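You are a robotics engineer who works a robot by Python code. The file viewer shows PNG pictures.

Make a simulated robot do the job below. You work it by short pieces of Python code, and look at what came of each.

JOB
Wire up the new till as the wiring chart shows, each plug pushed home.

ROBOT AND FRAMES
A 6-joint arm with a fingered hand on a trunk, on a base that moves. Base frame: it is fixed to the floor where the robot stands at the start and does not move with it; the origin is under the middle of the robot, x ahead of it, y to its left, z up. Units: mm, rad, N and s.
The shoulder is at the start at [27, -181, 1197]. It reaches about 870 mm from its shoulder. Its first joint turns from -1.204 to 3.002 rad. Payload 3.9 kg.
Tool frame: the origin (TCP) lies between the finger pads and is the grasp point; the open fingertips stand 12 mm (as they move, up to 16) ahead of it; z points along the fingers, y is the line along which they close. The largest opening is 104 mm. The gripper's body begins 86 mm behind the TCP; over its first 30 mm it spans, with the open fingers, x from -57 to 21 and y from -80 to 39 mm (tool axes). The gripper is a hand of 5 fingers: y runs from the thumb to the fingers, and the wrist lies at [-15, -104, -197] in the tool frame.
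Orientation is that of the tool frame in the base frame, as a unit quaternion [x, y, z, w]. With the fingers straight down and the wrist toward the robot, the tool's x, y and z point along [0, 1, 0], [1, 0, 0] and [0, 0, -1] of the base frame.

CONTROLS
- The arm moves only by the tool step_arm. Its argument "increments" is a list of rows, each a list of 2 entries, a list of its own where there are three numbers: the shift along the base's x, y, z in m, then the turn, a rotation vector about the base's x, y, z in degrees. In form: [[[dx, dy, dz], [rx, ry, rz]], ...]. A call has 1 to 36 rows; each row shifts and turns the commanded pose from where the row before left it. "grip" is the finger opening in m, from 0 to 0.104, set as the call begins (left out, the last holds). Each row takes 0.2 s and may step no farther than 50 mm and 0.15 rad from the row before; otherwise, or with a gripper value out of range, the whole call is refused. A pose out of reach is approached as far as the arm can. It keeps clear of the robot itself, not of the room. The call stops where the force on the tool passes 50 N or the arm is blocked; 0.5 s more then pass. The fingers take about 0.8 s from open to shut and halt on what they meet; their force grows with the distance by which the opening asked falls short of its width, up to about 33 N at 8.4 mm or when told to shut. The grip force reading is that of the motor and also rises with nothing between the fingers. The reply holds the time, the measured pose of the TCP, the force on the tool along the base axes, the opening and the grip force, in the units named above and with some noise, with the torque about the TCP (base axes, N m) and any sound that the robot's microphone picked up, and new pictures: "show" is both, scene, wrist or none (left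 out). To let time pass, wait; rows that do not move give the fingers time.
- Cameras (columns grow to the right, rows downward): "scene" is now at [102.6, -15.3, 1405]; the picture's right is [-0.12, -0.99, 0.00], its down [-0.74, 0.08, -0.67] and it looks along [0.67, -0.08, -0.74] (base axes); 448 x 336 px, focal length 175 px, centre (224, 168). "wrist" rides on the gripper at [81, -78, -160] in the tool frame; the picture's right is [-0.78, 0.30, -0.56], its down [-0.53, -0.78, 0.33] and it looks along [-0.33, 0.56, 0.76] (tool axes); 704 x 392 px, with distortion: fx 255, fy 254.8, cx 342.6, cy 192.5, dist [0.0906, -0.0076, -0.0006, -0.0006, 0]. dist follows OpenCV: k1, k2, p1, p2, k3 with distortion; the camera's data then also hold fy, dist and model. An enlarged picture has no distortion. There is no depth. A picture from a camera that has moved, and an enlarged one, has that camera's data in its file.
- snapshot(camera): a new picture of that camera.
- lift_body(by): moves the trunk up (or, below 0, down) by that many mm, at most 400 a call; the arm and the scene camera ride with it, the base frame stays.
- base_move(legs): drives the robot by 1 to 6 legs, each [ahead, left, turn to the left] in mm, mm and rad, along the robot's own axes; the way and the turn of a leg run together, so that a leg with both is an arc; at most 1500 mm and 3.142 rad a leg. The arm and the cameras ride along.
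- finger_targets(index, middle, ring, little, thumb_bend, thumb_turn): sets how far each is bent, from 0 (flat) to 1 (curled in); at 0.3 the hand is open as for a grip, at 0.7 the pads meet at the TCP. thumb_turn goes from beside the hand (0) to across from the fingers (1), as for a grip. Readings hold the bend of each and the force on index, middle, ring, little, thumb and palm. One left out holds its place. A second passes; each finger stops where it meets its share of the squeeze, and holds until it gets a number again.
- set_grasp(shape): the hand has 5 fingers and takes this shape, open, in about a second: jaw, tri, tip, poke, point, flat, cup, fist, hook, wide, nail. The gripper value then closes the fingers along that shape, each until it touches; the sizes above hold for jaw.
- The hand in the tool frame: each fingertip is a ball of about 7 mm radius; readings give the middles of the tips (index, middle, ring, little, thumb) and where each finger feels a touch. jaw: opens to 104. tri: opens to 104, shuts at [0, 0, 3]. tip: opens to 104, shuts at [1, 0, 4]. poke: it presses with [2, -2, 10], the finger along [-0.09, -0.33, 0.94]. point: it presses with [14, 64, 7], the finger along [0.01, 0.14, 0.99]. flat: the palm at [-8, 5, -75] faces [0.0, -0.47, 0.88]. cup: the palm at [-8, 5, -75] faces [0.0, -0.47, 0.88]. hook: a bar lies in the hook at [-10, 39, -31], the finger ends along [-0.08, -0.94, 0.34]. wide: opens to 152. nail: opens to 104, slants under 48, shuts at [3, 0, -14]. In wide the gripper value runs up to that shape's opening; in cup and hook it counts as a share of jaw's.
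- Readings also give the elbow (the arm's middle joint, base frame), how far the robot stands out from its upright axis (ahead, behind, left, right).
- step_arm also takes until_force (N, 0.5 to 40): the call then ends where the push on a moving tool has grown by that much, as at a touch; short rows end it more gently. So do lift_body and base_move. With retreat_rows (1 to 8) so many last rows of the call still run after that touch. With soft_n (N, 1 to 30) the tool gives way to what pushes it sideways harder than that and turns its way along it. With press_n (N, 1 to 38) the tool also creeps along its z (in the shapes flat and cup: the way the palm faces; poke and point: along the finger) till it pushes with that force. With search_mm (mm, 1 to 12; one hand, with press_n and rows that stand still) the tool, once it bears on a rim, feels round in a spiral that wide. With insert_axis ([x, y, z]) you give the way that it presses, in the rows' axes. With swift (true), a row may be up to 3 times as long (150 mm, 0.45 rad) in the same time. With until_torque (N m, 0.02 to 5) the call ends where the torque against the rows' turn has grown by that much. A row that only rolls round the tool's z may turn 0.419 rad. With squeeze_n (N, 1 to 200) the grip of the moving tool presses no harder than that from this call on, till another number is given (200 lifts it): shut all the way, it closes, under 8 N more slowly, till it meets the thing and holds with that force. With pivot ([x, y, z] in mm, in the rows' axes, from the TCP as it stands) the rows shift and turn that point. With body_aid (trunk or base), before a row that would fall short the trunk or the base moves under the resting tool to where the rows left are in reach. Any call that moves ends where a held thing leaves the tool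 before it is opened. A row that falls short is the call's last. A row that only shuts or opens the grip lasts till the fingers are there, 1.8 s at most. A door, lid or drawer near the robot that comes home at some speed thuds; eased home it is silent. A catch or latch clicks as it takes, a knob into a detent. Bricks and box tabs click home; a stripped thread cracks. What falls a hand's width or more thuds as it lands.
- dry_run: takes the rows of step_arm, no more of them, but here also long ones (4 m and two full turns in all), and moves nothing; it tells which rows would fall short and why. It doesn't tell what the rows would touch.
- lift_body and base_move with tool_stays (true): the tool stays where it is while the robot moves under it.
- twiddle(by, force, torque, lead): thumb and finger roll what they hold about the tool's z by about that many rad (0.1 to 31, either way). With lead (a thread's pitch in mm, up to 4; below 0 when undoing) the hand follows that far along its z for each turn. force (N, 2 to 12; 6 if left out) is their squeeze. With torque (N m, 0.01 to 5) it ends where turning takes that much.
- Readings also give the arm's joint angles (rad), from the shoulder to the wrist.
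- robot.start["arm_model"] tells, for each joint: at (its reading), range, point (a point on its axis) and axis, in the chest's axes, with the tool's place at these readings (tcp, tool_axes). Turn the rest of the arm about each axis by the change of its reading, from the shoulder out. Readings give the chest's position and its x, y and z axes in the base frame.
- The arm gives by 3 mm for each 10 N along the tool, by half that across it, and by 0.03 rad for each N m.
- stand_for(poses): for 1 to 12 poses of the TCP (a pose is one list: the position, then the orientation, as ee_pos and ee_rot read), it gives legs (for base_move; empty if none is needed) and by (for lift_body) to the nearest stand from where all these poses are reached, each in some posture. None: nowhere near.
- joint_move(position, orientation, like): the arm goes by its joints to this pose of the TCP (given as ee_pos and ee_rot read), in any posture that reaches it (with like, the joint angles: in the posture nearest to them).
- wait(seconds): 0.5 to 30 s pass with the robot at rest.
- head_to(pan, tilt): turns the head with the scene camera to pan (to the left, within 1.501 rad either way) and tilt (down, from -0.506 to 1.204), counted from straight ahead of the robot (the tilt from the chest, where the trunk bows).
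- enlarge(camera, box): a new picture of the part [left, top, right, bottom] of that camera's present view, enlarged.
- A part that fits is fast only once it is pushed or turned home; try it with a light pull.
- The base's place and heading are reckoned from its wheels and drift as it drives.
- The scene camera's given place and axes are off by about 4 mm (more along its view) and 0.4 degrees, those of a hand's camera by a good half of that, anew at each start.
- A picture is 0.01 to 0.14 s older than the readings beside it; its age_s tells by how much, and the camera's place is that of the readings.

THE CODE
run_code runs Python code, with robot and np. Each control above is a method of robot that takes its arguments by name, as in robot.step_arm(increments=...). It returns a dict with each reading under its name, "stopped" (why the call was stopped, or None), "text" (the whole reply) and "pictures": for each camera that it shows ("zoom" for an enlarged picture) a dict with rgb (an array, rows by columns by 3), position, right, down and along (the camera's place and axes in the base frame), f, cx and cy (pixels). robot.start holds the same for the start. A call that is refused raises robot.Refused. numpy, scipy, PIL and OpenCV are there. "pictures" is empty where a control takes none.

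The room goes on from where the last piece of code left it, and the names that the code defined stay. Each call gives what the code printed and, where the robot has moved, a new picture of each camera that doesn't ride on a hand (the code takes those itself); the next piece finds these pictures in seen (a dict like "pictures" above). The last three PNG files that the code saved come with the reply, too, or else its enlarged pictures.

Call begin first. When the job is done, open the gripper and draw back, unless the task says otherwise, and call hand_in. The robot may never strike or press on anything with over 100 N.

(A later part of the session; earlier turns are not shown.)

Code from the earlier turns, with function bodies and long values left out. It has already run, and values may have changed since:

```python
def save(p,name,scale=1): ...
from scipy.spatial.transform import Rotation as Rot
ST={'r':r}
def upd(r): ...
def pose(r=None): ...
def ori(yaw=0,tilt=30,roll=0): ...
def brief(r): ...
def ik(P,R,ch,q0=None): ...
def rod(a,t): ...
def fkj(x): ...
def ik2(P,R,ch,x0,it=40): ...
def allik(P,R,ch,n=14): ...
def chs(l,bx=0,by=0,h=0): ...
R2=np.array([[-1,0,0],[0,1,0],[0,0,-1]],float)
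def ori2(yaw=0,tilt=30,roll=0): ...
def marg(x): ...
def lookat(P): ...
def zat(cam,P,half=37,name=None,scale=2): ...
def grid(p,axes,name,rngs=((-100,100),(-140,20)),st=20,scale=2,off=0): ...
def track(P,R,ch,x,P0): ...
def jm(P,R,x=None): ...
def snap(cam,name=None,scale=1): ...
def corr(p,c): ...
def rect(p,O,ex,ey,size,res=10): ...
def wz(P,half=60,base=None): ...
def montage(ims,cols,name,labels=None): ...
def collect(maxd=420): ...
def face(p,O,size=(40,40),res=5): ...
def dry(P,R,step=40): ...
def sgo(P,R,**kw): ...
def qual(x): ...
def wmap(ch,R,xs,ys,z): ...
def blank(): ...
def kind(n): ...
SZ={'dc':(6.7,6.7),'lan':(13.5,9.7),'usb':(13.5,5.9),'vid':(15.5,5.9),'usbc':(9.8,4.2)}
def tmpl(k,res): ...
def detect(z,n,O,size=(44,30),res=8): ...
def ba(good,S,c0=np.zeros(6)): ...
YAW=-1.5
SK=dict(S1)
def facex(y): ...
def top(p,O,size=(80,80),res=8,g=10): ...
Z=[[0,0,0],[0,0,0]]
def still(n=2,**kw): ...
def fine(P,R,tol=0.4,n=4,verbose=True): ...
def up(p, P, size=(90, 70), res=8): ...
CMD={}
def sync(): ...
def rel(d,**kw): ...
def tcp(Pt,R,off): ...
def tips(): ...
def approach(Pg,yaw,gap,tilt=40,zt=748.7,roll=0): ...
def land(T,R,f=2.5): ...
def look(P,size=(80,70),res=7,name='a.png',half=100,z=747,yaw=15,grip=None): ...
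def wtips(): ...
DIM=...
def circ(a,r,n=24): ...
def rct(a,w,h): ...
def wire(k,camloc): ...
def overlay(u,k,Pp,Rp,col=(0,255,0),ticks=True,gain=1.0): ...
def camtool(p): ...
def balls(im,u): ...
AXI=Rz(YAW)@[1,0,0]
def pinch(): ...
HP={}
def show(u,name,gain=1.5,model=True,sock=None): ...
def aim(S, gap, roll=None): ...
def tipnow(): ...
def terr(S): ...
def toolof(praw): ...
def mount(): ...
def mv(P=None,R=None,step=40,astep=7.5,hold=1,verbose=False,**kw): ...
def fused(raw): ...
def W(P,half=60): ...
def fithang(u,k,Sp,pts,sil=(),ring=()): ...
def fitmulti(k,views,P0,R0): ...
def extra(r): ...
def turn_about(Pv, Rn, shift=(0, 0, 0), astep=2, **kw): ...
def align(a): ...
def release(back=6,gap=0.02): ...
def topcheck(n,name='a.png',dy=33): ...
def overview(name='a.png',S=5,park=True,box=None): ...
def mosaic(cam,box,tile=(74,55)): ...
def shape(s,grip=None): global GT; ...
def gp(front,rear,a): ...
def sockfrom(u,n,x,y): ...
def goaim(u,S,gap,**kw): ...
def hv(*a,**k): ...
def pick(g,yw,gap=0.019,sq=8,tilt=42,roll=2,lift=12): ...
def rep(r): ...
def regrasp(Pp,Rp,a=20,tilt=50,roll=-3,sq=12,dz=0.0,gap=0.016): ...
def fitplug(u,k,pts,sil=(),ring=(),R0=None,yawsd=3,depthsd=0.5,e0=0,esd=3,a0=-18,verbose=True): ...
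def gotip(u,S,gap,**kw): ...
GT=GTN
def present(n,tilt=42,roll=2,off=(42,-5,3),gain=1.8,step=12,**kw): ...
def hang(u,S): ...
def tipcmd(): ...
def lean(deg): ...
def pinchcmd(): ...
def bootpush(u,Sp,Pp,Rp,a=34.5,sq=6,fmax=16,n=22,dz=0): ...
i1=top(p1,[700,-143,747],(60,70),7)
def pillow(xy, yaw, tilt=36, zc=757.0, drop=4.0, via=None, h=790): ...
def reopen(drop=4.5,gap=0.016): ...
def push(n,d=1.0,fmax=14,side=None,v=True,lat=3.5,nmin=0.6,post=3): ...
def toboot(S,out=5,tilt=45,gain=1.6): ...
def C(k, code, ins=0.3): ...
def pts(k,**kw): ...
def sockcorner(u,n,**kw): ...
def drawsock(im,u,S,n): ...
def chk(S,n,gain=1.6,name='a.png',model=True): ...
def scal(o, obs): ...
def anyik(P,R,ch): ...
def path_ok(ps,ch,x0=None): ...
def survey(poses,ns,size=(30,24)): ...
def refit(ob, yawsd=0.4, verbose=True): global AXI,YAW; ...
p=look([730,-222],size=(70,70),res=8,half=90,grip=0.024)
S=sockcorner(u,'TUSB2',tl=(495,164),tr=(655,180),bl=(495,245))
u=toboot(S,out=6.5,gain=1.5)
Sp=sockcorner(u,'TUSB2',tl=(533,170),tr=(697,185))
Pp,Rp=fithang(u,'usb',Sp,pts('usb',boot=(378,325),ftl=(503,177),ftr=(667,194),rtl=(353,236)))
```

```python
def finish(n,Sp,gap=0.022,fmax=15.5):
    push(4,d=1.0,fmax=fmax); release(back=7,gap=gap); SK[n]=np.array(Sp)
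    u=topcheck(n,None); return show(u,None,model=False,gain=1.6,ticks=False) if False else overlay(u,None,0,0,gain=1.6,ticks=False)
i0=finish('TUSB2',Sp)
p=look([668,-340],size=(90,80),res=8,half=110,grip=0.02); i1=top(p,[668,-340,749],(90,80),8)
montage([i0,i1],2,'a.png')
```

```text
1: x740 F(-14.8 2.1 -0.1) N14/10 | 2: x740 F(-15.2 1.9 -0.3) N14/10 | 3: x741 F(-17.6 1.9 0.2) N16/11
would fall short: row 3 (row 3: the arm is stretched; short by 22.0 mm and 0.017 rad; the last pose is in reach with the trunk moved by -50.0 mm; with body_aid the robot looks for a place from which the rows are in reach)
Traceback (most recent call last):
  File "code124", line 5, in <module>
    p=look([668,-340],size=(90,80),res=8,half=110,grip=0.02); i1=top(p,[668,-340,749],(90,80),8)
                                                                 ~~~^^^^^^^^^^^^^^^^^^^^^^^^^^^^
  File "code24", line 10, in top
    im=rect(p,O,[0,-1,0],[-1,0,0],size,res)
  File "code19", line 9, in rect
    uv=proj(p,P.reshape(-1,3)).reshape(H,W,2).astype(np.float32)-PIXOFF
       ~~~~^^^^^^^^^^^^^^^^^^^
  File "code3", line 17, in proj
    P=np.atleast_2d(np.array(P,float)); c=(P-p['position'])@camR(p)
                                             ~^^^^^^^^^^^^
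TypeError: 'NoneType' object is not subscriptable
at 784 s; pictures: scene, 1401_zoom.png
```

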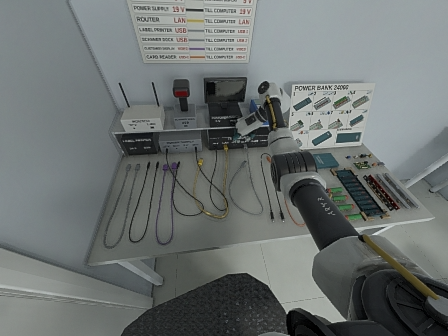

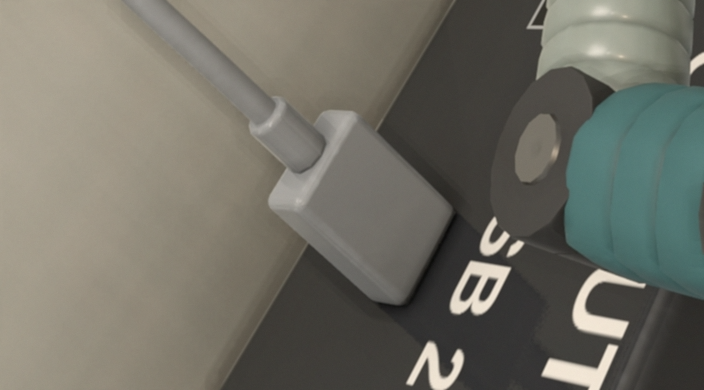

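```python
r=upd(robot.lift_body(by=-25,tool_stays=True)); print(brief(r),r['chest position']); sync()
def look(P,size=(80,70),res=7,name='a.png',half=100,z=747,yaw=15,grip=None):
    kw={} if grip is None else dict(grip=grip)
    if CMD['P'][2]<800: mv([CMD['P'][0],CMD['P'][1],815],**kw)
    for yw,tl,dx,dy in ((yaw,15,35,70),(yaw,20,15,70),(0,25,20,70),(25,25,15,60),(35,20,10,20)):
        R=ori2(yw,tl); T=np.array([min(P[0]+dx,715),min(P[1]+dy,290),850.])
        t=dry(T,R)
        if 'short' not in t: break
    else: print(t); return
    mv(T,R,**kw); upd(robot.wait(seconds=0.5)); p=W([P[0],P[1],z],half); im=top(p,[P[0],P[1],z],size,res); save(dict(rgb=im),name); return p
p=look([668,-340],size=(90,80),res=8,half=110,grip=0.02,z=749)
print(dry(tcp(SK['TUSBC']-AXI*30,ori2(YAW,45,2),GT),ori2(YAW,45,2)))
```

```text
pos [711.9, -191.0, 831.3] F [-0.4, -0.2, -0.9] T [0.02, -0.04, -0.01] gap 23.7 ff [0.0, 0.0, 0.0, 0.0, 0.1, 0.0] [21.6, 14.5, 1118.0]
every row is in reach
at 787 s; pictures: scene, a.png
```

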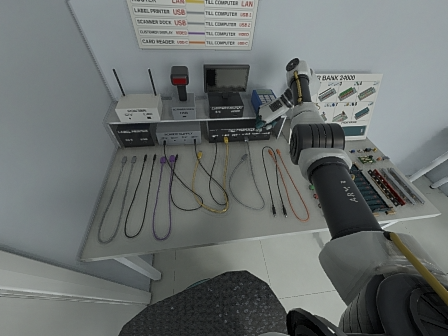

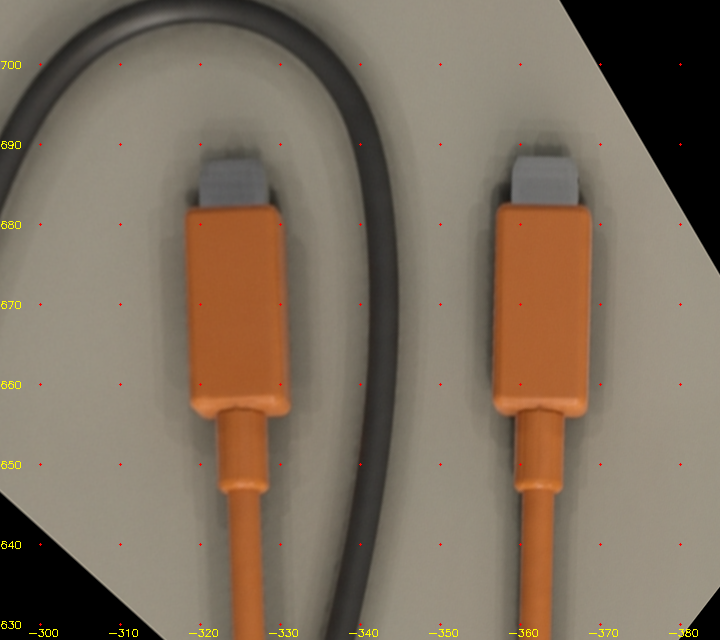

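```python
DIM['usbc'].update(L=24.5,w=12,h=7,tl=7,tw=8.4,th=2.6)
def place(xy,yaw,tilt=42,h=765,gap=0.022,zrel=751.0,step=12):
    Rg=ori2(yaw,tilt,2); G=pinchcmd()
    if G[2]<h-1: mv(tcp([G[0],G[1],h],CMD['R'],GT),step=8)
    r=mv(tcp([xy[0],xy[1],h],Rg,GT),Rg,step=step,astep=4); rep(r)
    r=mv(tcp([xy[0],xy[1],zrel],Rg,GT),Rg,step=3,until_force=2.5)
    r=still(5,grip=gap); rel([0,0,25],step=10)
shape('tip',0.019)
g,yw=gp((682.2,-324.2),(658,-324.8),14)
pick(g,yw,gap=0.018,sq=6,tilt=42,roll=2,lift=10)
place([727,-320],YAW,h=760,gap=0.02)
shape('nail')
p=look([725,-320],size=(70,70),res=8,half=90,grip=0.02,z=749)
```

```text
landed [-1.48  0.88  1.11] tips [ 666.53 -307.26  750.69] [ 667.63 -340.26  750.74]
pos [667.5, -322.6, 753.3] F [0.13, 0.47, 3.77] gap 4.0 ff [4.1, 0.0, 0.0, 0.1, 4.7] mid [ 669.07 -324.16  751.67] touch: [[3.4, 1.6, 5.9], -, -, -, [0.6, -7.5, 8.0]] 
pos [667.0, -323.9, 759.5] F [0.1, 0.8, -0.7] T [-0.01, -0.01, -0.02] gap 0.0 ff [0.0, 0.0, 0.0, 0.0, 0.0, 0.0] STOPPED: stopped in row 4: the held thing left the tool; the commanded pose is now the measured one | joints allow a turn about the tool's z of: [0.873, -1.396] ; stopped in row 4: the held thing left the tool; the commanded pose is now the measured one
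pos [667.0, -323.9, 759.5] F [0.1, 0.8, -0.7] gap 0.0 ff [0.0, 0.0, 0.0, 0.0, 0.0] mid [ 668.6  -325.31  756.63]  ['stopped in row 4: the held thing left the tool; the commanded pose is now the measured one']
pos [724.0, -318.2, 763.6] F [0.1, -0.9, 0.1] gap 0.0 ff [0.0, 0.0, 0.1, 0.0, 0.1] mid [ 725.86 -318.77  760.96]
at 810 s; pictures: scene, a.png
```

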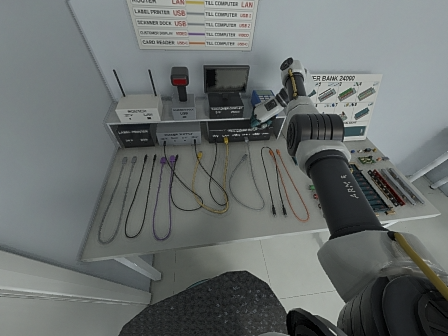

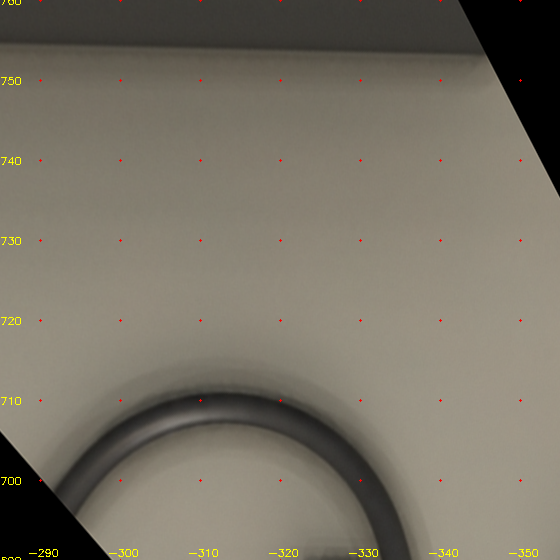

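```python
p=look([668,-335],size=(90,80),res=7,half=110,grip=0.02,z=749)
```

```text
at 813 s; pictures: scene, a.png
```

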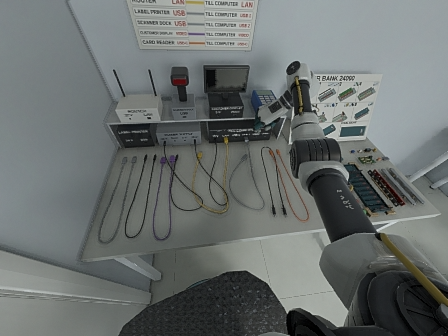

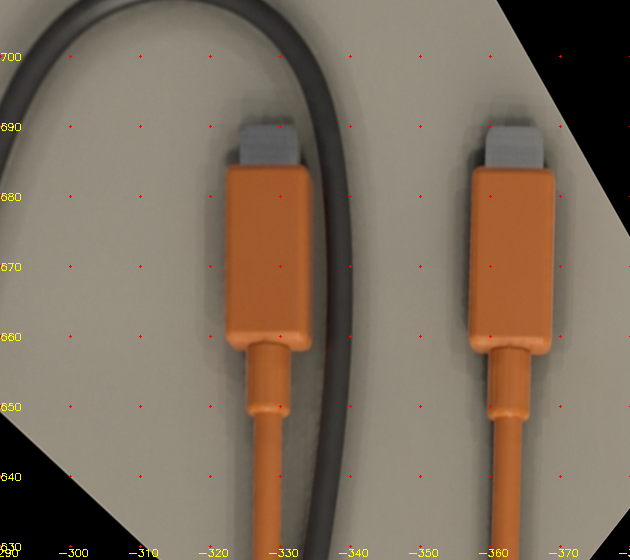

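```python
shape('tip',0.03); Rg=ori2(0,42,-5); IDX=np.array([0,22,4.0])
print(dry(tcp([668,-378,752],Rg,IDX),Rg))
mv(tcp([669,-348.5,780],Rg,IDX),Rg); mv(tcp([669,-348.5,760],Rg,IDX),step=10)
r=mv(tcp([669,-348.5,750.3],Rg,IDX),step=2,until_force=2.5); rep(r)
r=mv(tcp([669,-375,750.3],Rg,IDX),step=3,until_force=4); rep(r)
rel([0,3,0]); rel([0,0,20],step=10,grip=0.002)
Rg=ori2(0,42,1)
mv(tcp([698.5,-314,770],Rg,GT),Rg,step=20); r=mv(tcp([698.5,-314,749],Rg,GT),step=2,until_force=2.5); rep(r)
rel([0,0,0.7])
for g_ in (0.02,0.035,0.05,0.062): r=still(3,grip=g_)
rep(r)
r=rel([0,-8,0],step=3); r=rel([-22,0,0],step=4); rep(r)
still(3,grip=0.05); rel([0,0,25],step=10); shape('nail')
p=look([675,-335],size=(140,90),res=6,half=140,grip=0.02,z=749)
```

```text
every row is in reach
pos [665.4, -370.5, 757.5] F [-0.7, -1.8, -0.2] gap 31.1 ff [0.0, 0.1, 0.0, 0.0, 0.0] mid [ 667.25 -370.77  755.48]  
pos [664.8, -397.6, 755.8] F [-0.9, 0.6, 0.6] gap 28.7 ff [0.0, 0.1, 0.0, 0.1, 0.2] mid [ 667.09 -398.11  753.25]  
pos [696.1, -313.8, 752.1] F [-0.8, -0.1, 0.6] gap 0.1 ff [0.1, 0.0, 0.0, 0.0, 0.0] mid [ 697.65 -313.42  749.33]  
pos [697.3, -313.3, 753.6] F [-0.09, 0.24, -0.06] gap 59.4 ff [0.0, 0.0, 0.0, 0.0, 0.1] mid [ 699.42 -313.67  750.93]  
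pos [674.0, -322.6, 752.3] F [0.5, -0.2, 0.2] gap 59.6 ff [0.0, 0.0, 0.1, 0.1, 0.0] mid [ 676.12 -322.97  749.63]  
pos [711.1, -267.9, 848.8] F [0.0, 0.7, 0.1] T [0.01, 0.03, 0.0] gap 19.9 ff [0.1, 0.0, 0.0, 0.1, 0.2, 0.0] | out of reach, approached as far as the arm can: row 5 (row 5: the arm is stretched; short by 3.0 mm and 0.017 rad) ; joints allow a turn about the tool's z of: [4.363, 0.0]
at 843 s; pictures: scene, a.png
```

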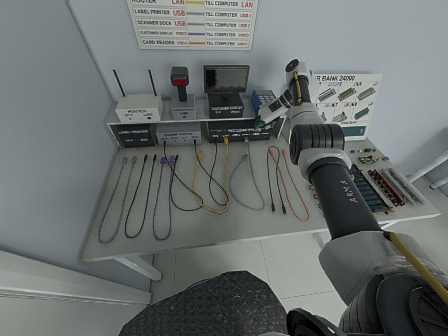

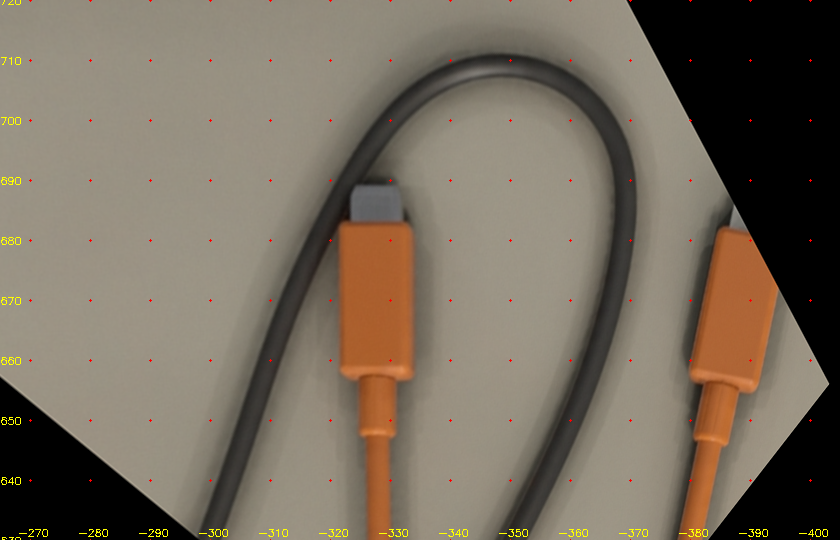

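```python
print(SK, YAW, AXI, DIM)
print(pose())
```

```text
{'R12': array([775.5 , 250.63, 892.11]), 'RLAN': array([773.5 , 180.66, 892.11]), 'SUSB': array([767.86,  45.13, 892.03]), 'D5': array([764.35, -89.34, 891.3 ]), 'DVID': array([ 762.29, -159.74,  891.2 ]), 'P24': array([773.92, 288.74, 770.63]), 'PUSB': array([772.2 , 228.77, 770.63]), 'S12': array([771.26, 146.5 , 768.9 ]), 'S24': array([769.46, 102.25, 769.07]), 'S5': array([767.92,  58.24, 769.26]), 'S19': array([766.66,  13.37, 769.63]), 'T19': array([763.79, -80.06, 769.97]), 'TLAN': array([ 762.42, -127.34,  769.45]), 'TUSB1': array([ 761.05, -175.32,  769.45]), 'TUSB2': array([ 759.68, -223.29,  769.69]), 'TVID': array([ 758.31, -271.28,  769.45]), 'TUSBC': array([ 756.93, -319.26,  769.45]), 'CUSBC': array([ 756.68, -303.67,  892.1 ])} -1.6362733103112885 [ 1.   -0.03  0.  ] {'dc': {'L': 26, 'w': 10.8, 'h': 10.8, 'tl': 9, 'tw': 5.5, 'th': 5.5}, 'vid': {'L': 26, 'w': 20.5, 'h': 11, 'tl': 9, 'tw': 14, 'th': 4.5}, 'lan': {'L': 26, 'w': 14.5, 'h': 13, 'tl': 12, 'tw': 11.7, 'th': 8}, 'usb': {'L': 26, 'w': 15.2, 'h': 8.8, 'tl': 9, 'tw': 12, 'th': 4.5}, 'usbc': {'L': 24.5, 'w': 12, 'h': 7, 'tl': 7, 'tw': 8.4, 'th': 2.6}}
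(array([ 711.3, -267.6,  848.5]), array([[-0.93, -0.25,  0.27],
       [-0.24,  0.97,  0.07],
       [-0.28,  0.  , -0.96]]))
at 843 s; pictures: none, as the robot has not moved
```

```python
p=look([660,-335],size=200,res=5)
```

```text
Traceback (most recent call last):
  File "code131", line 1, in <module>
    p=look([660,-335],size=200,res=5)
  File "code125", line 10, in look
    mv(T,R,**kw); upd(robot.wait(seconds=0.5)); p=W([P[0],P[1],z],half); im=top(p,[P[0],P[1],z],size,res); save(dict(rgb=im),name); return p
                                                                            ~~~^^^^^^^^^^^^^^^^^^^^^^^^^^
  File "code24", line 10, in top
    im=rect(p,O,[0,-1,0],[-1,0,0],size,res)
  File "code19", line 6, in rect
    W,H=int(size[0]*res),int(size[1]*res)
            ~~~~^^^
TypeError: 'int' object is not subscriptable
at 846 s; pictures: scene, 1472_zoom.png
```

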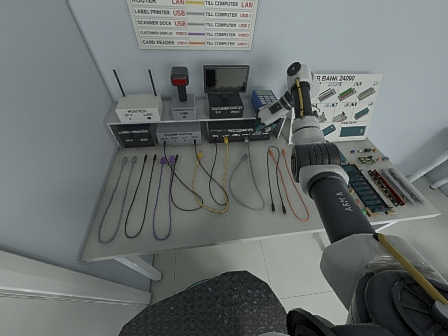

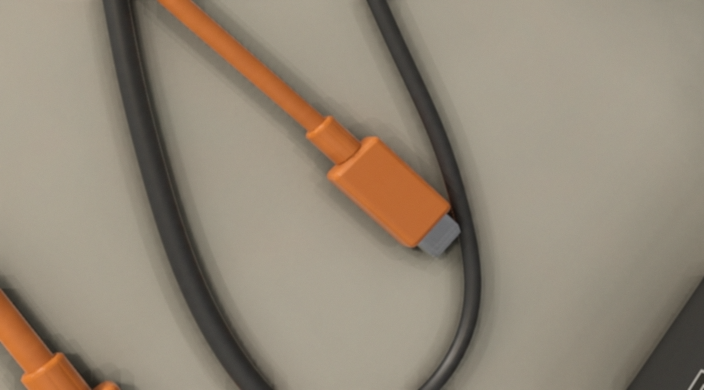

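```python
p=look([660,-335],size=(160,160),res=5,half=150)
```

```text
at 847 s; pictures: scene, a.png
```

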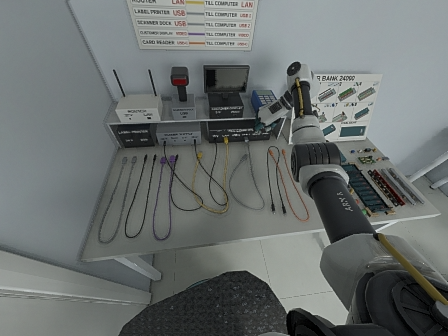

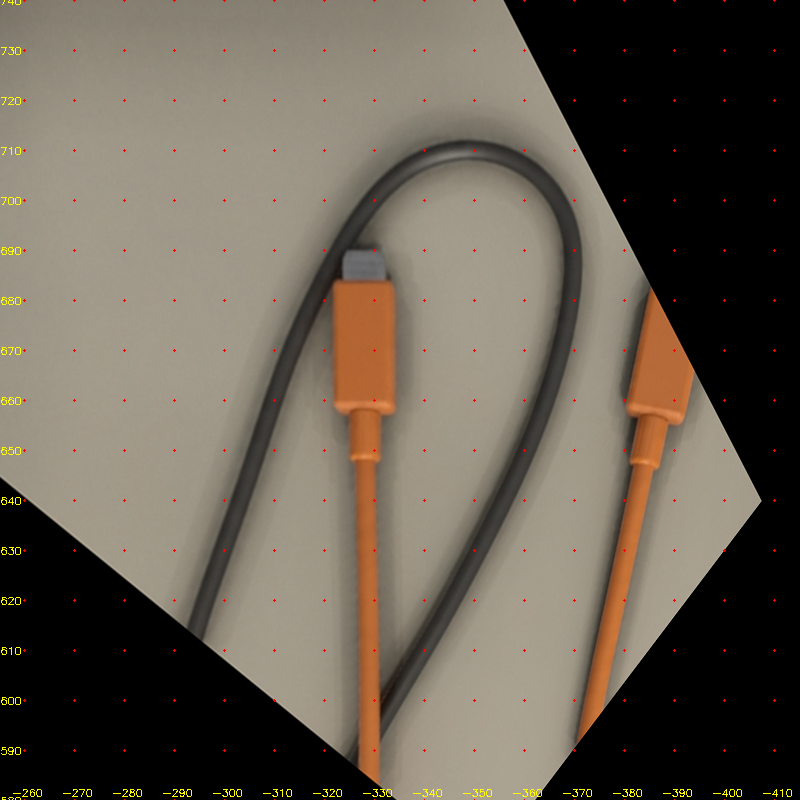

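```python
r=upd(robot.set_grasp(shape='poke')); print(r['text'])
```

```text
time_s: 848.1
ee_pos: [693.1, -262.7, 849.3]
ee_rot: [-0.128, 0.983, 0.016, 0.129]
wrist_force: [-0.3, -0.2, -1.3]
wrist_torque: [-0.04, -0.01, 0.01]
finger_gap: 0.0
gripper_force: 0.0
shape: poke
bend: [0.7, 0.92, 0.92, 0.92, 1.0, 0.93]
finger forces: [0.0, 0.1, 0.1, 0.0, 0.0, 0.0]
fingertips: [[1.5, 4.5, 4.2], [-9.9, -3.5, -45.1], [-25.1, -6.0, -51.4], [-38.6, -7.4, -55.8], [11.3, 2.0, -39.6]]
joint angles: [1.22, 0.534, 0.0, 0.813, 0.995, -1.918, -1.831]
elbow: [390.0, -262.0, 1006.2]
trunk travel left (down, up): [-223.0, 234.0]
robot x, y, heading: [7.0, 16.2, 0.208]
stands out: [658.0, 298.0, 284.0, 571.0]
chest position: [22.1, 13.1, 1118.1]
chest axes: [[0.9683, 0.2033, -0.1448], [-0.2049, 0.9788, 0.0035], [0.1425, 0.0263, 0.9894]]
head pan, tilt: [-0.374, 0.744]
at 848 s; pictures: scene
```

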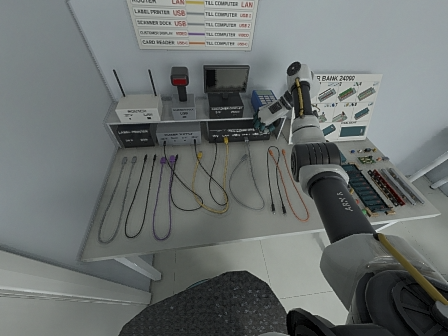

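```python
sync()
PK=np.array([1.5,4.5,4.2])
def sweep(path,yaw=0,tilt=25,roll=5,z=748.9,lift=25):
    R=ori2(yaw,tilt,roll); T=tcp([path[0][0],path[0][1],z],R,PK)
    t=dry(T+[0,0,30],R)
    if 'short' in t: print(t); return
    mv(T+[0,0,30],R); mv(T+[0,0,12],R,step=10)
    r=mv(T+[0,0,-4],R,step=2,until_force=2.5); P,Rm=pose(); print('landed',P+Rm@PK, r['wrist_force'])
    rel([0,0,0.9],step=1); z0=CMD['P'][2]
    for q in path[1:]:
        Tq=tcp([q[0],q[1],z],R,PK); Tq[2]=z0
        r=mv(Tq,R,step=6); print(pose()[0]+R@PK, r['wrist_force'],r['stopped'])
    rel([0,0,lift],step=10)
sweep([(637,-314),(655,-295),(668,-275)])
p=look([660,-335],size=(160,160),res=5,half=150)
```

```text
landed [ 638.13 -316.53  749.07] [-0.1, -1.2, 1.7]
[ 654.82 -297.83  749.67] [0.2, -0.4, 0.1] None
[ 668.32 -278.03  750.57] [0.2, -0.4, -0.7] None
at 862 s; pictures: scene, a.png
```

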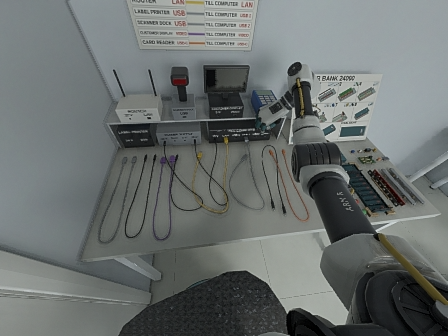

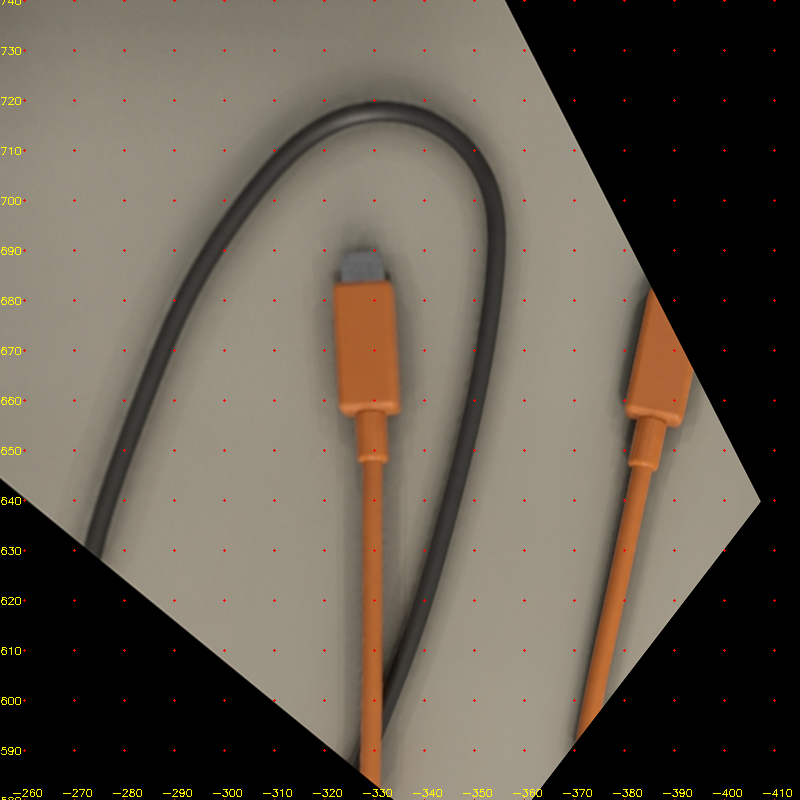

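```python
sweep([(702,-333),(692,-349),(676,-356)])
p=look([660,-335],size=(160,160),res=5,half=150)
```

```text
landed [ 703.21 -333.33  747.67] [-0.2, -0.2, -0.3]
[ 691.82 -349.03  751.17] [0.4, 0.4, -0.1] None
[ 675.52 -355.13  748.67] [0.9, -0.1, 1.8] None
at 874 s; pictures: scene, a.png
```

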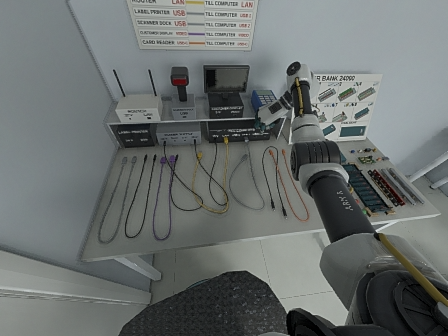

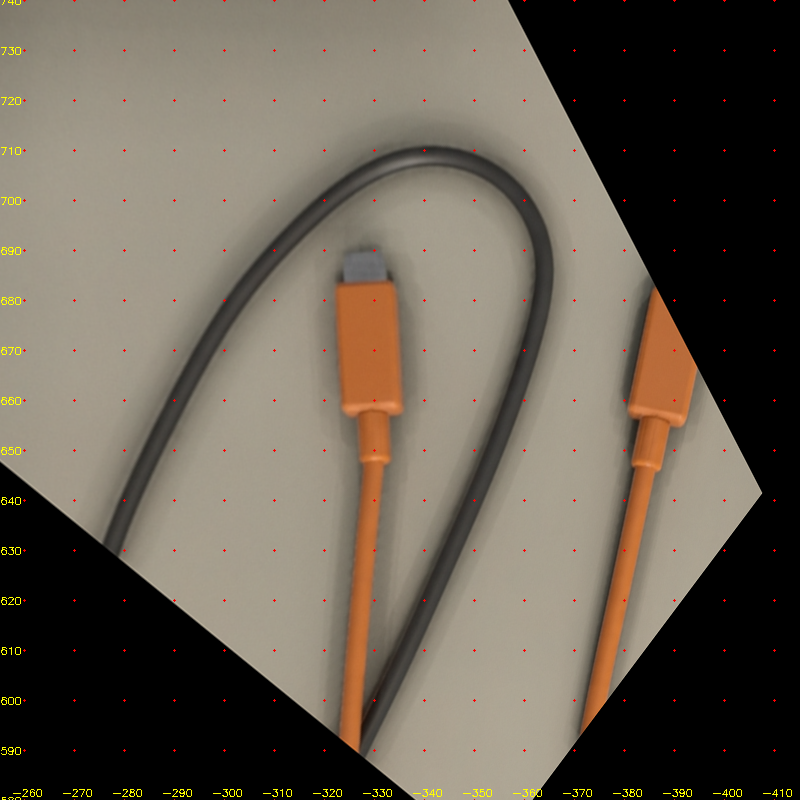

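```python
shape('nail',0.021); sync()
g,yw=gp((683.3,-328.3),(657.5,-329.5),18); print(g,yw)
T,Rg=approach(g,yw,0.021,tilt=45,roll=2,zt=749.5); land(T,Rg); u=hv('a.png')
```

```text
[ 665.32 -329.14] 2.663000766067123
landed [-0.82 -0.22 -1.01] tips [ 664.28 -310.58  748.97] [ 665.54 -345.76  748.6 ]
at 883 s; pictures: scene, a.png
```

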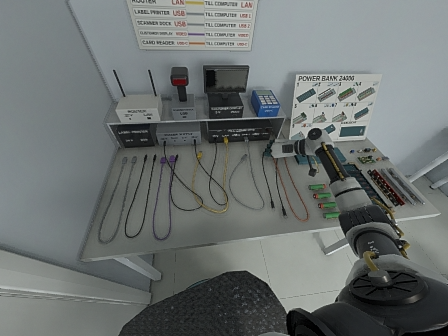

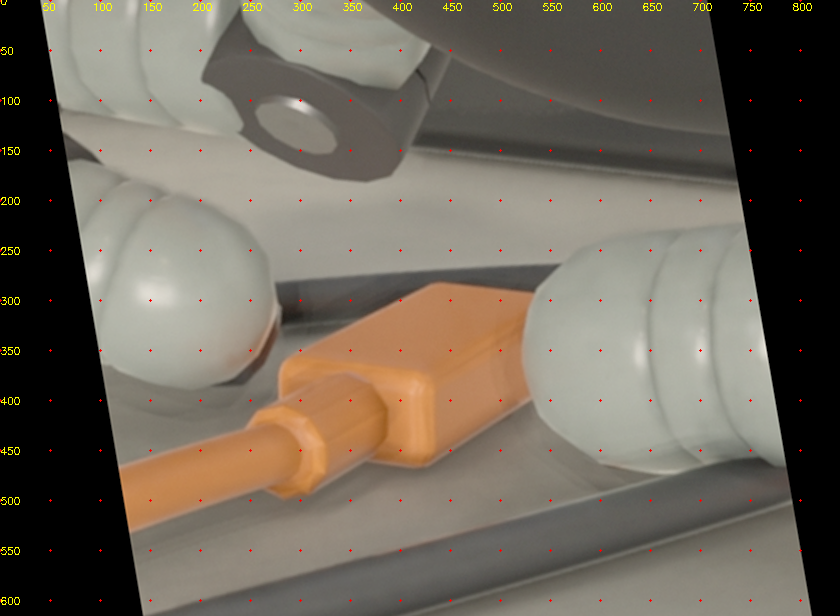

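```python
r=still(2,press_n=3,insert_axis=[0,0,-1])
r=still(7,grip=0.0,squeeze_n=10,press_n=3,insert_axis=[0,0,-1]); rep(r); u0=hv()
sync(); r=rel([0,0,12],step=4); rep(r); u1=hv()
montage([show(x,None,model=False,gain=1.3) for x in (u0,u1)],2,'a.png')
```

```text
pos [677.5, -327.6, 740.7] F [0.53, -0.01, 3.42] gap 6.7 ff [13.8, 0.0, 0.0, 0.0, 8.9] mid [ 664.93 -330.73  748.29] touch: [[4.6, 3.6, -8.7], -, -, -, [1.0, -8.1, -11.0]] 
pos [677.4, -327.4, 751.7] F [0.5, -0.1, -0.6] gap 5.3 ff [5.2, 0.0, 0.1, 0.0, 4.9] mid [ 665.63 -331.17  758.91] touch: [[3.6, 3.2, -12.7], -, -, -, [3.4, -8.4, -11.0]]
at 889 s; pictures: scene, a.png
```

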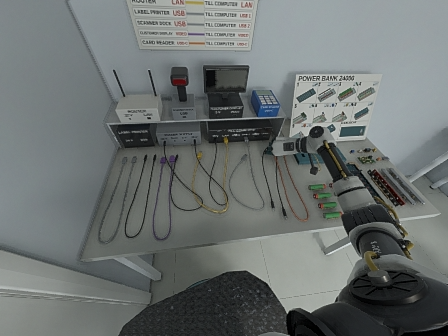

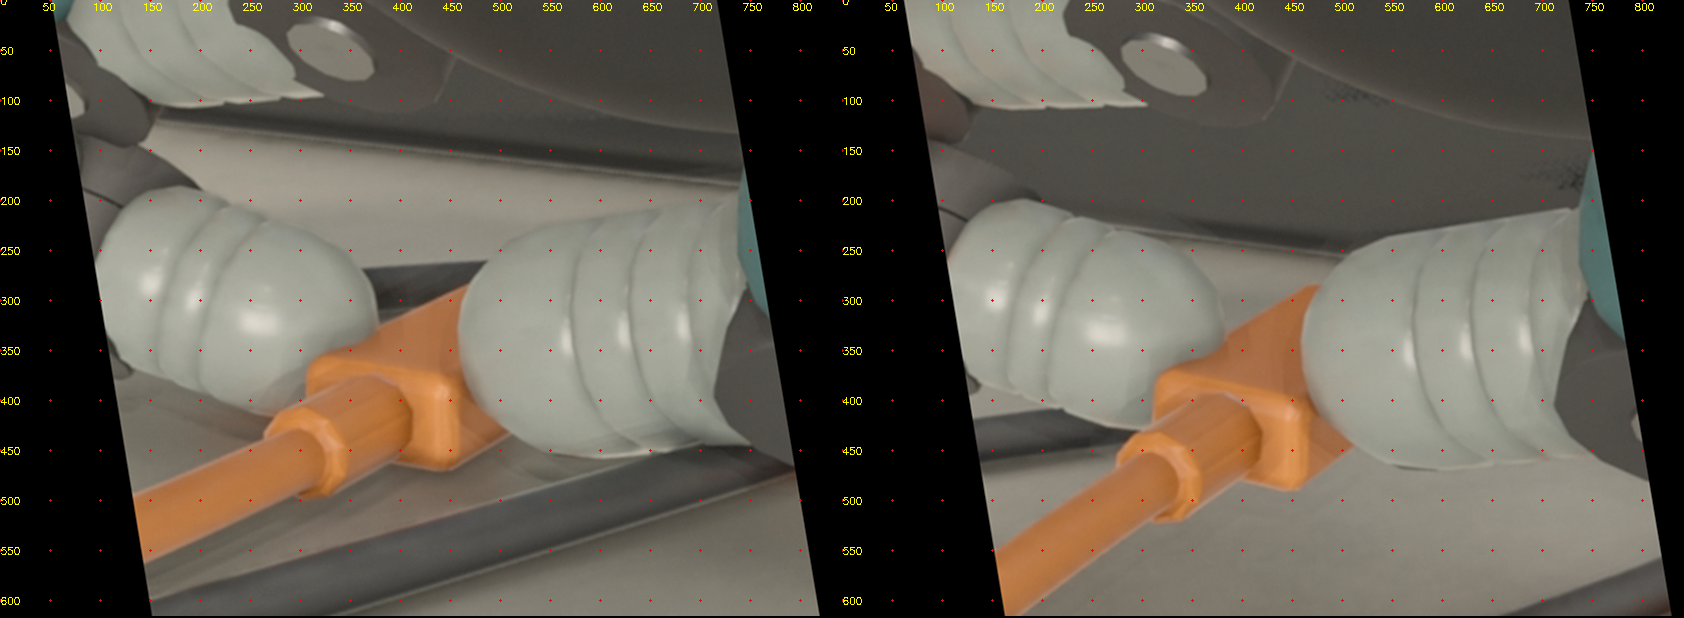

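```python
rel([0,0,12],step=4); rep(ST['r'])
u=present('TUSBC',tilt=45,off=(40,-4,4),step=8)
```

```text
pos [675.9, -327.6, 763.2] F [-0.4, 0.0, 0.5] gap 5.2 ff [3.9, 0.1, 0.0, 0.1, 4.2] mid [ 663.93 -331.39  770.94] touch: [[4.5, 2.5, -9.3], -, -, -, [3.7, -8.9, -8.1]] 
pos [729.4, -320.1, 762.5] F [-0.1, -0.3, 0.2] gap 5.2 ff [3.9, 0.0, 0.1, 0.0, 4.1] mid [ 717.2  -323.18  770.19] touch: [[5.3, 2.1, -9.5], -, -, -, [4.1, -9.5, -8.4]]
at 892 s; pictures: scene, a.png
```

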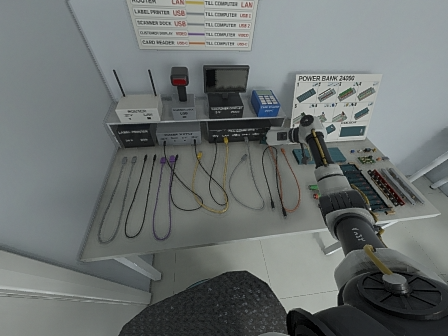

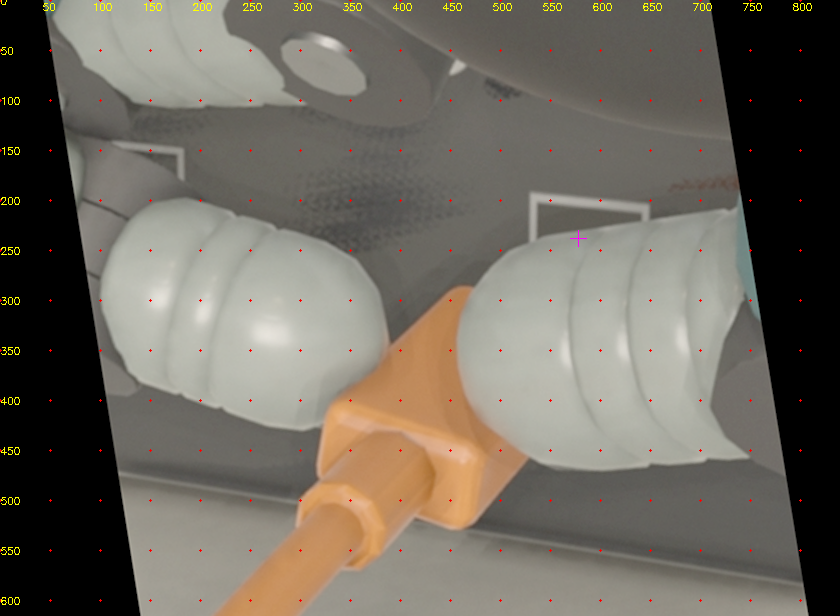

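```python
print(SZ)
Pp,Rp=fitplug(u,'usbc',pts('usbc',rtl=(331,402),rtr=(477,450),rbr=(469,531),ftl=(456,285),boot=(340,527)))
S=sockcorner(u,'TUSBC',tl=(530,192),tr=(650,203))
im=drawsock(show(u,None,gain=1.6),u,S,'TUSBC'); save(dict(rgb=im),'a.png')
```

```text
{'dc': (6.4, 6.4), 'lan': (12.8, 9.1), 'usb': (12.9, 5.5), 'vid': (14.9, 5.5), 'usbc': (9.3, 3.8)}
plug front [ 739.15 -321.64  765.24] ypr [1.7  8.01 9.16] pinch in plug [-21.05   0.49   9.  ] res [-0.5  0.7  0.3 -0.8  0.  -1.   0.3  0.3 -0.6  0.4]
socket [[ 0.   -0.88  1.01]
 [ 0.   -1.04  1.08]]
at 892 s; pictures: a.png
```

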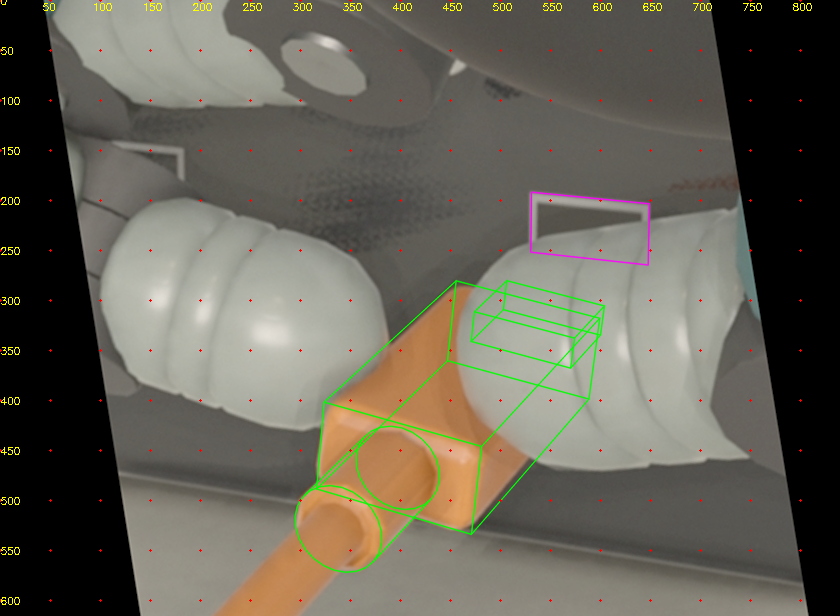

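```python
r=goaim(u,S,3.5); rep(r); print(Rot.from_matrix(CMD['R']@R2.T).as_euler('ZXY',degrees=True)); u=chk(S,'TUSBC')
```

```text
pos [737.8, -317.9, 771.5] F [-0.2, -0.2, -0.2] gap 4.8 ff [3.9, 0.1, 0.1, 0.0, 4.0] mid [ 726.66 -318.73  781.12] touch: [[4.9, 2.9, -9.1], -, -, -, [3.1, -9.4, -8.1]] 
[ -5.14  -7.49 -37.6 ]
at 894 s; pictures: scene, a.png
```

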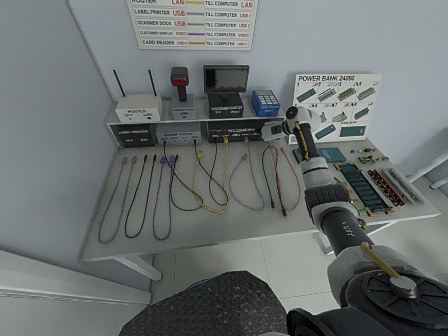

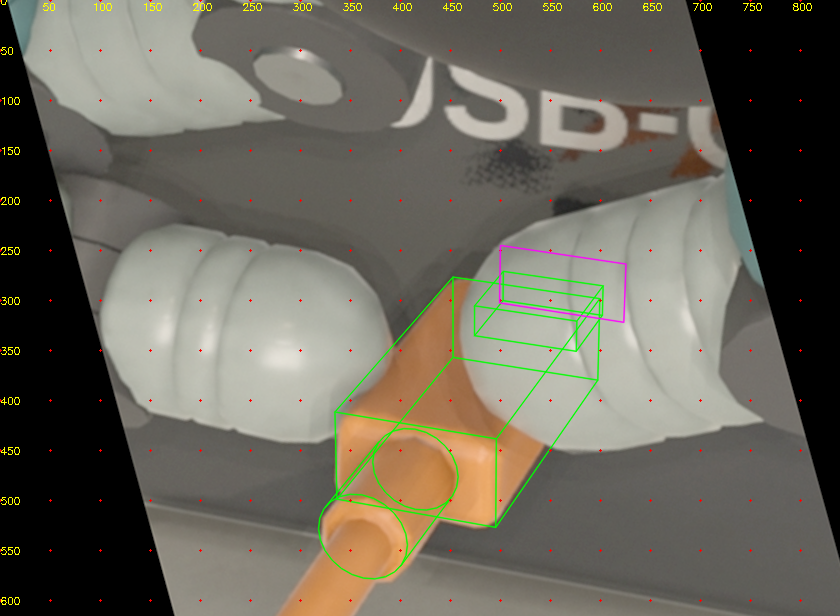

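```python
sn=push(9,d=1.0,fmax=4.5); rep(ST['r']); u=chk(S,'TUSBC')
P,R=u['tool']; print('tip',P+R@(HP['P']+HP['R']@[7,0,0])-S)
```

```text
1: x738 F(0.0 -0.0 -0.3) N4/4 | 2: x739 F(-0.3 0.1 -0.6) N4/4 | 3: x739 F(0.1 -0.1 -0.1) N4/4 | 4: x739 F(-0.1 0.3 -0.2) N4/4 | 5: x743 F(-0.4 -0.3 -0.4) N4/4 | 6: x743 F(-0.5 -0.0 0.2) N4/4 | 7: x744 F(-0.9 -0.1 -0.6) N4/4 | 8: x744 F(-1.5 -0.2 0.2) N4/4 | 9: x744 F(-1.5 0.8 -0.0) N9/8
pos [744.1, -319.1, 770.3] F [-1.48, 0.85, -0.03] gap 4.6 ff [8.8, 0.0, 0.1, 0.1, 8.5] mid [ 732.44 -319.44  779.68] touch: [[5.1, 2.7, -7.3], -, -, -, [6.5, -9.1, -7.6]] 
tip [ 4.91 -0.15  0.44]
at 903 s; pictures: scene, a.png
```

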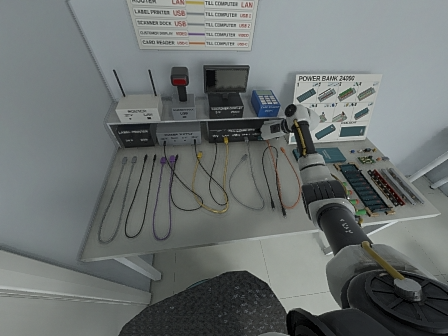

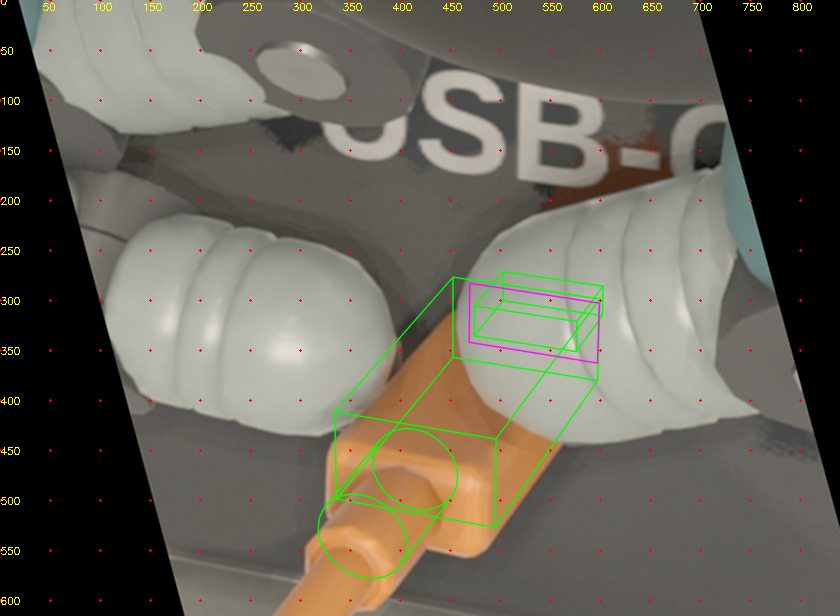

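```python
save(dict(rgb=show(u,None,model=False,gain=1.6)),'a.png')
HP0=dict(HP)
Pp,Rp=fitplug(u,'usbc',pts('usbc',rtl=(329,441),rtr=(490,469),rbr=(486,559),boot=(350,570)),e0=9)
print('tip',Pp+Rp@[7,0,0]-S)
save(dict(rgb=drawsock(show(u,None,gain=1.6),u,S,'TUSBC')),'b.png')
```

```text
plug front [ 753.43 -320.89  768.82] ypr [-3.53 -0.61 -1.97] pinch in plug [-19.59   0.51  10.89] res [ 1.   1.4 -1.5  0.6 -0.1 -1.5 -0.  -0.5]
tip [ 3.49 -1.11 -1.75]
at 903 s; pictures: a.png, b.png
```

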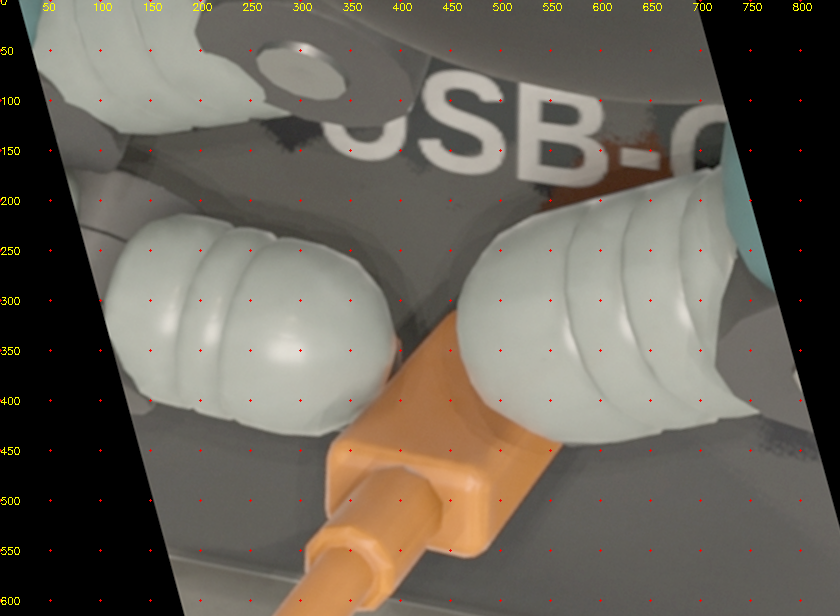

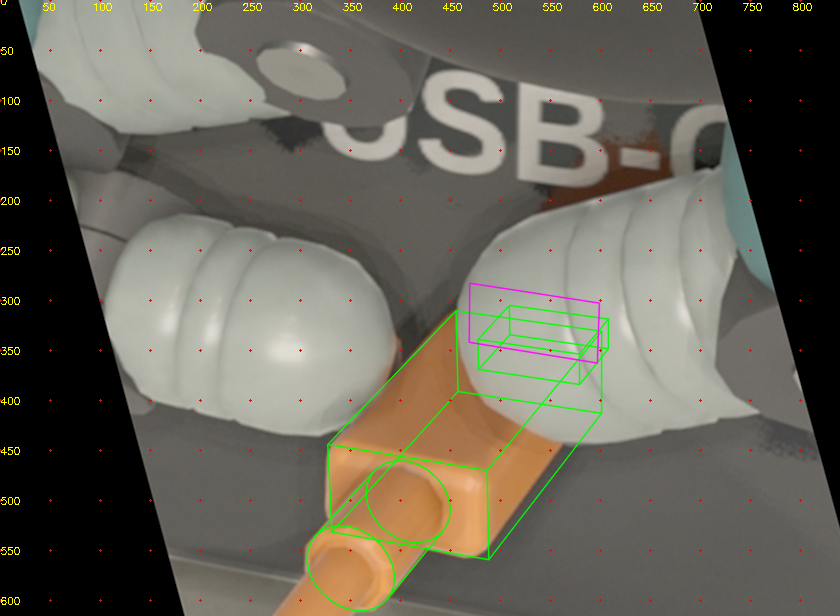

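```python
def wig(ds):
    us=[]
    for d in ds:
        r=upd(robot.step_arm(increments=[[list(map(float,np.array(d)/1000)),[0,0,0]],Z,Z,Z,Z])); CMD['P']=CMD['P']+np.array(d)
        print(d,np.round(r['ee_pos'],1),r.get('mean force'),r['finger forces'][0],r['finger forces'][4],r['finger_gap'],extra(r)); us.append(hv(wait=0))
    return us
us=wig([[-1,0,0],[0,1.5,0],[0,-3,0],[0,1.5,0]])
montage([show(x,None,model=False,gain=1.6) for x in us],2,'a.png')
```

```text
[-1, 0, 0] [ 744.5 -317.7  769.5] [0.08, 0.87, -0.56] 4.3 3.2 4.1 []
[0, 1.5, 0] [ 744.1 -317.1  769.2] [0.15, -0.33, -0.1] 3.3 3.6 4.0 []
[0, -3, 0] [ 742.5 -320.8  771.3] [-0.27, 0.12, 1.4] 0.1 0.0 0.0 ['stopped in row 4: the held thing left the tool; the commanded pose is now the measured one']
[0, 1.5, 0] [ 743.  -318.4  770.6] [-0.26, 0.0, 0.17] 0.1 0.0 0.0 []
at 908 s; pictures: scene, a.png
```

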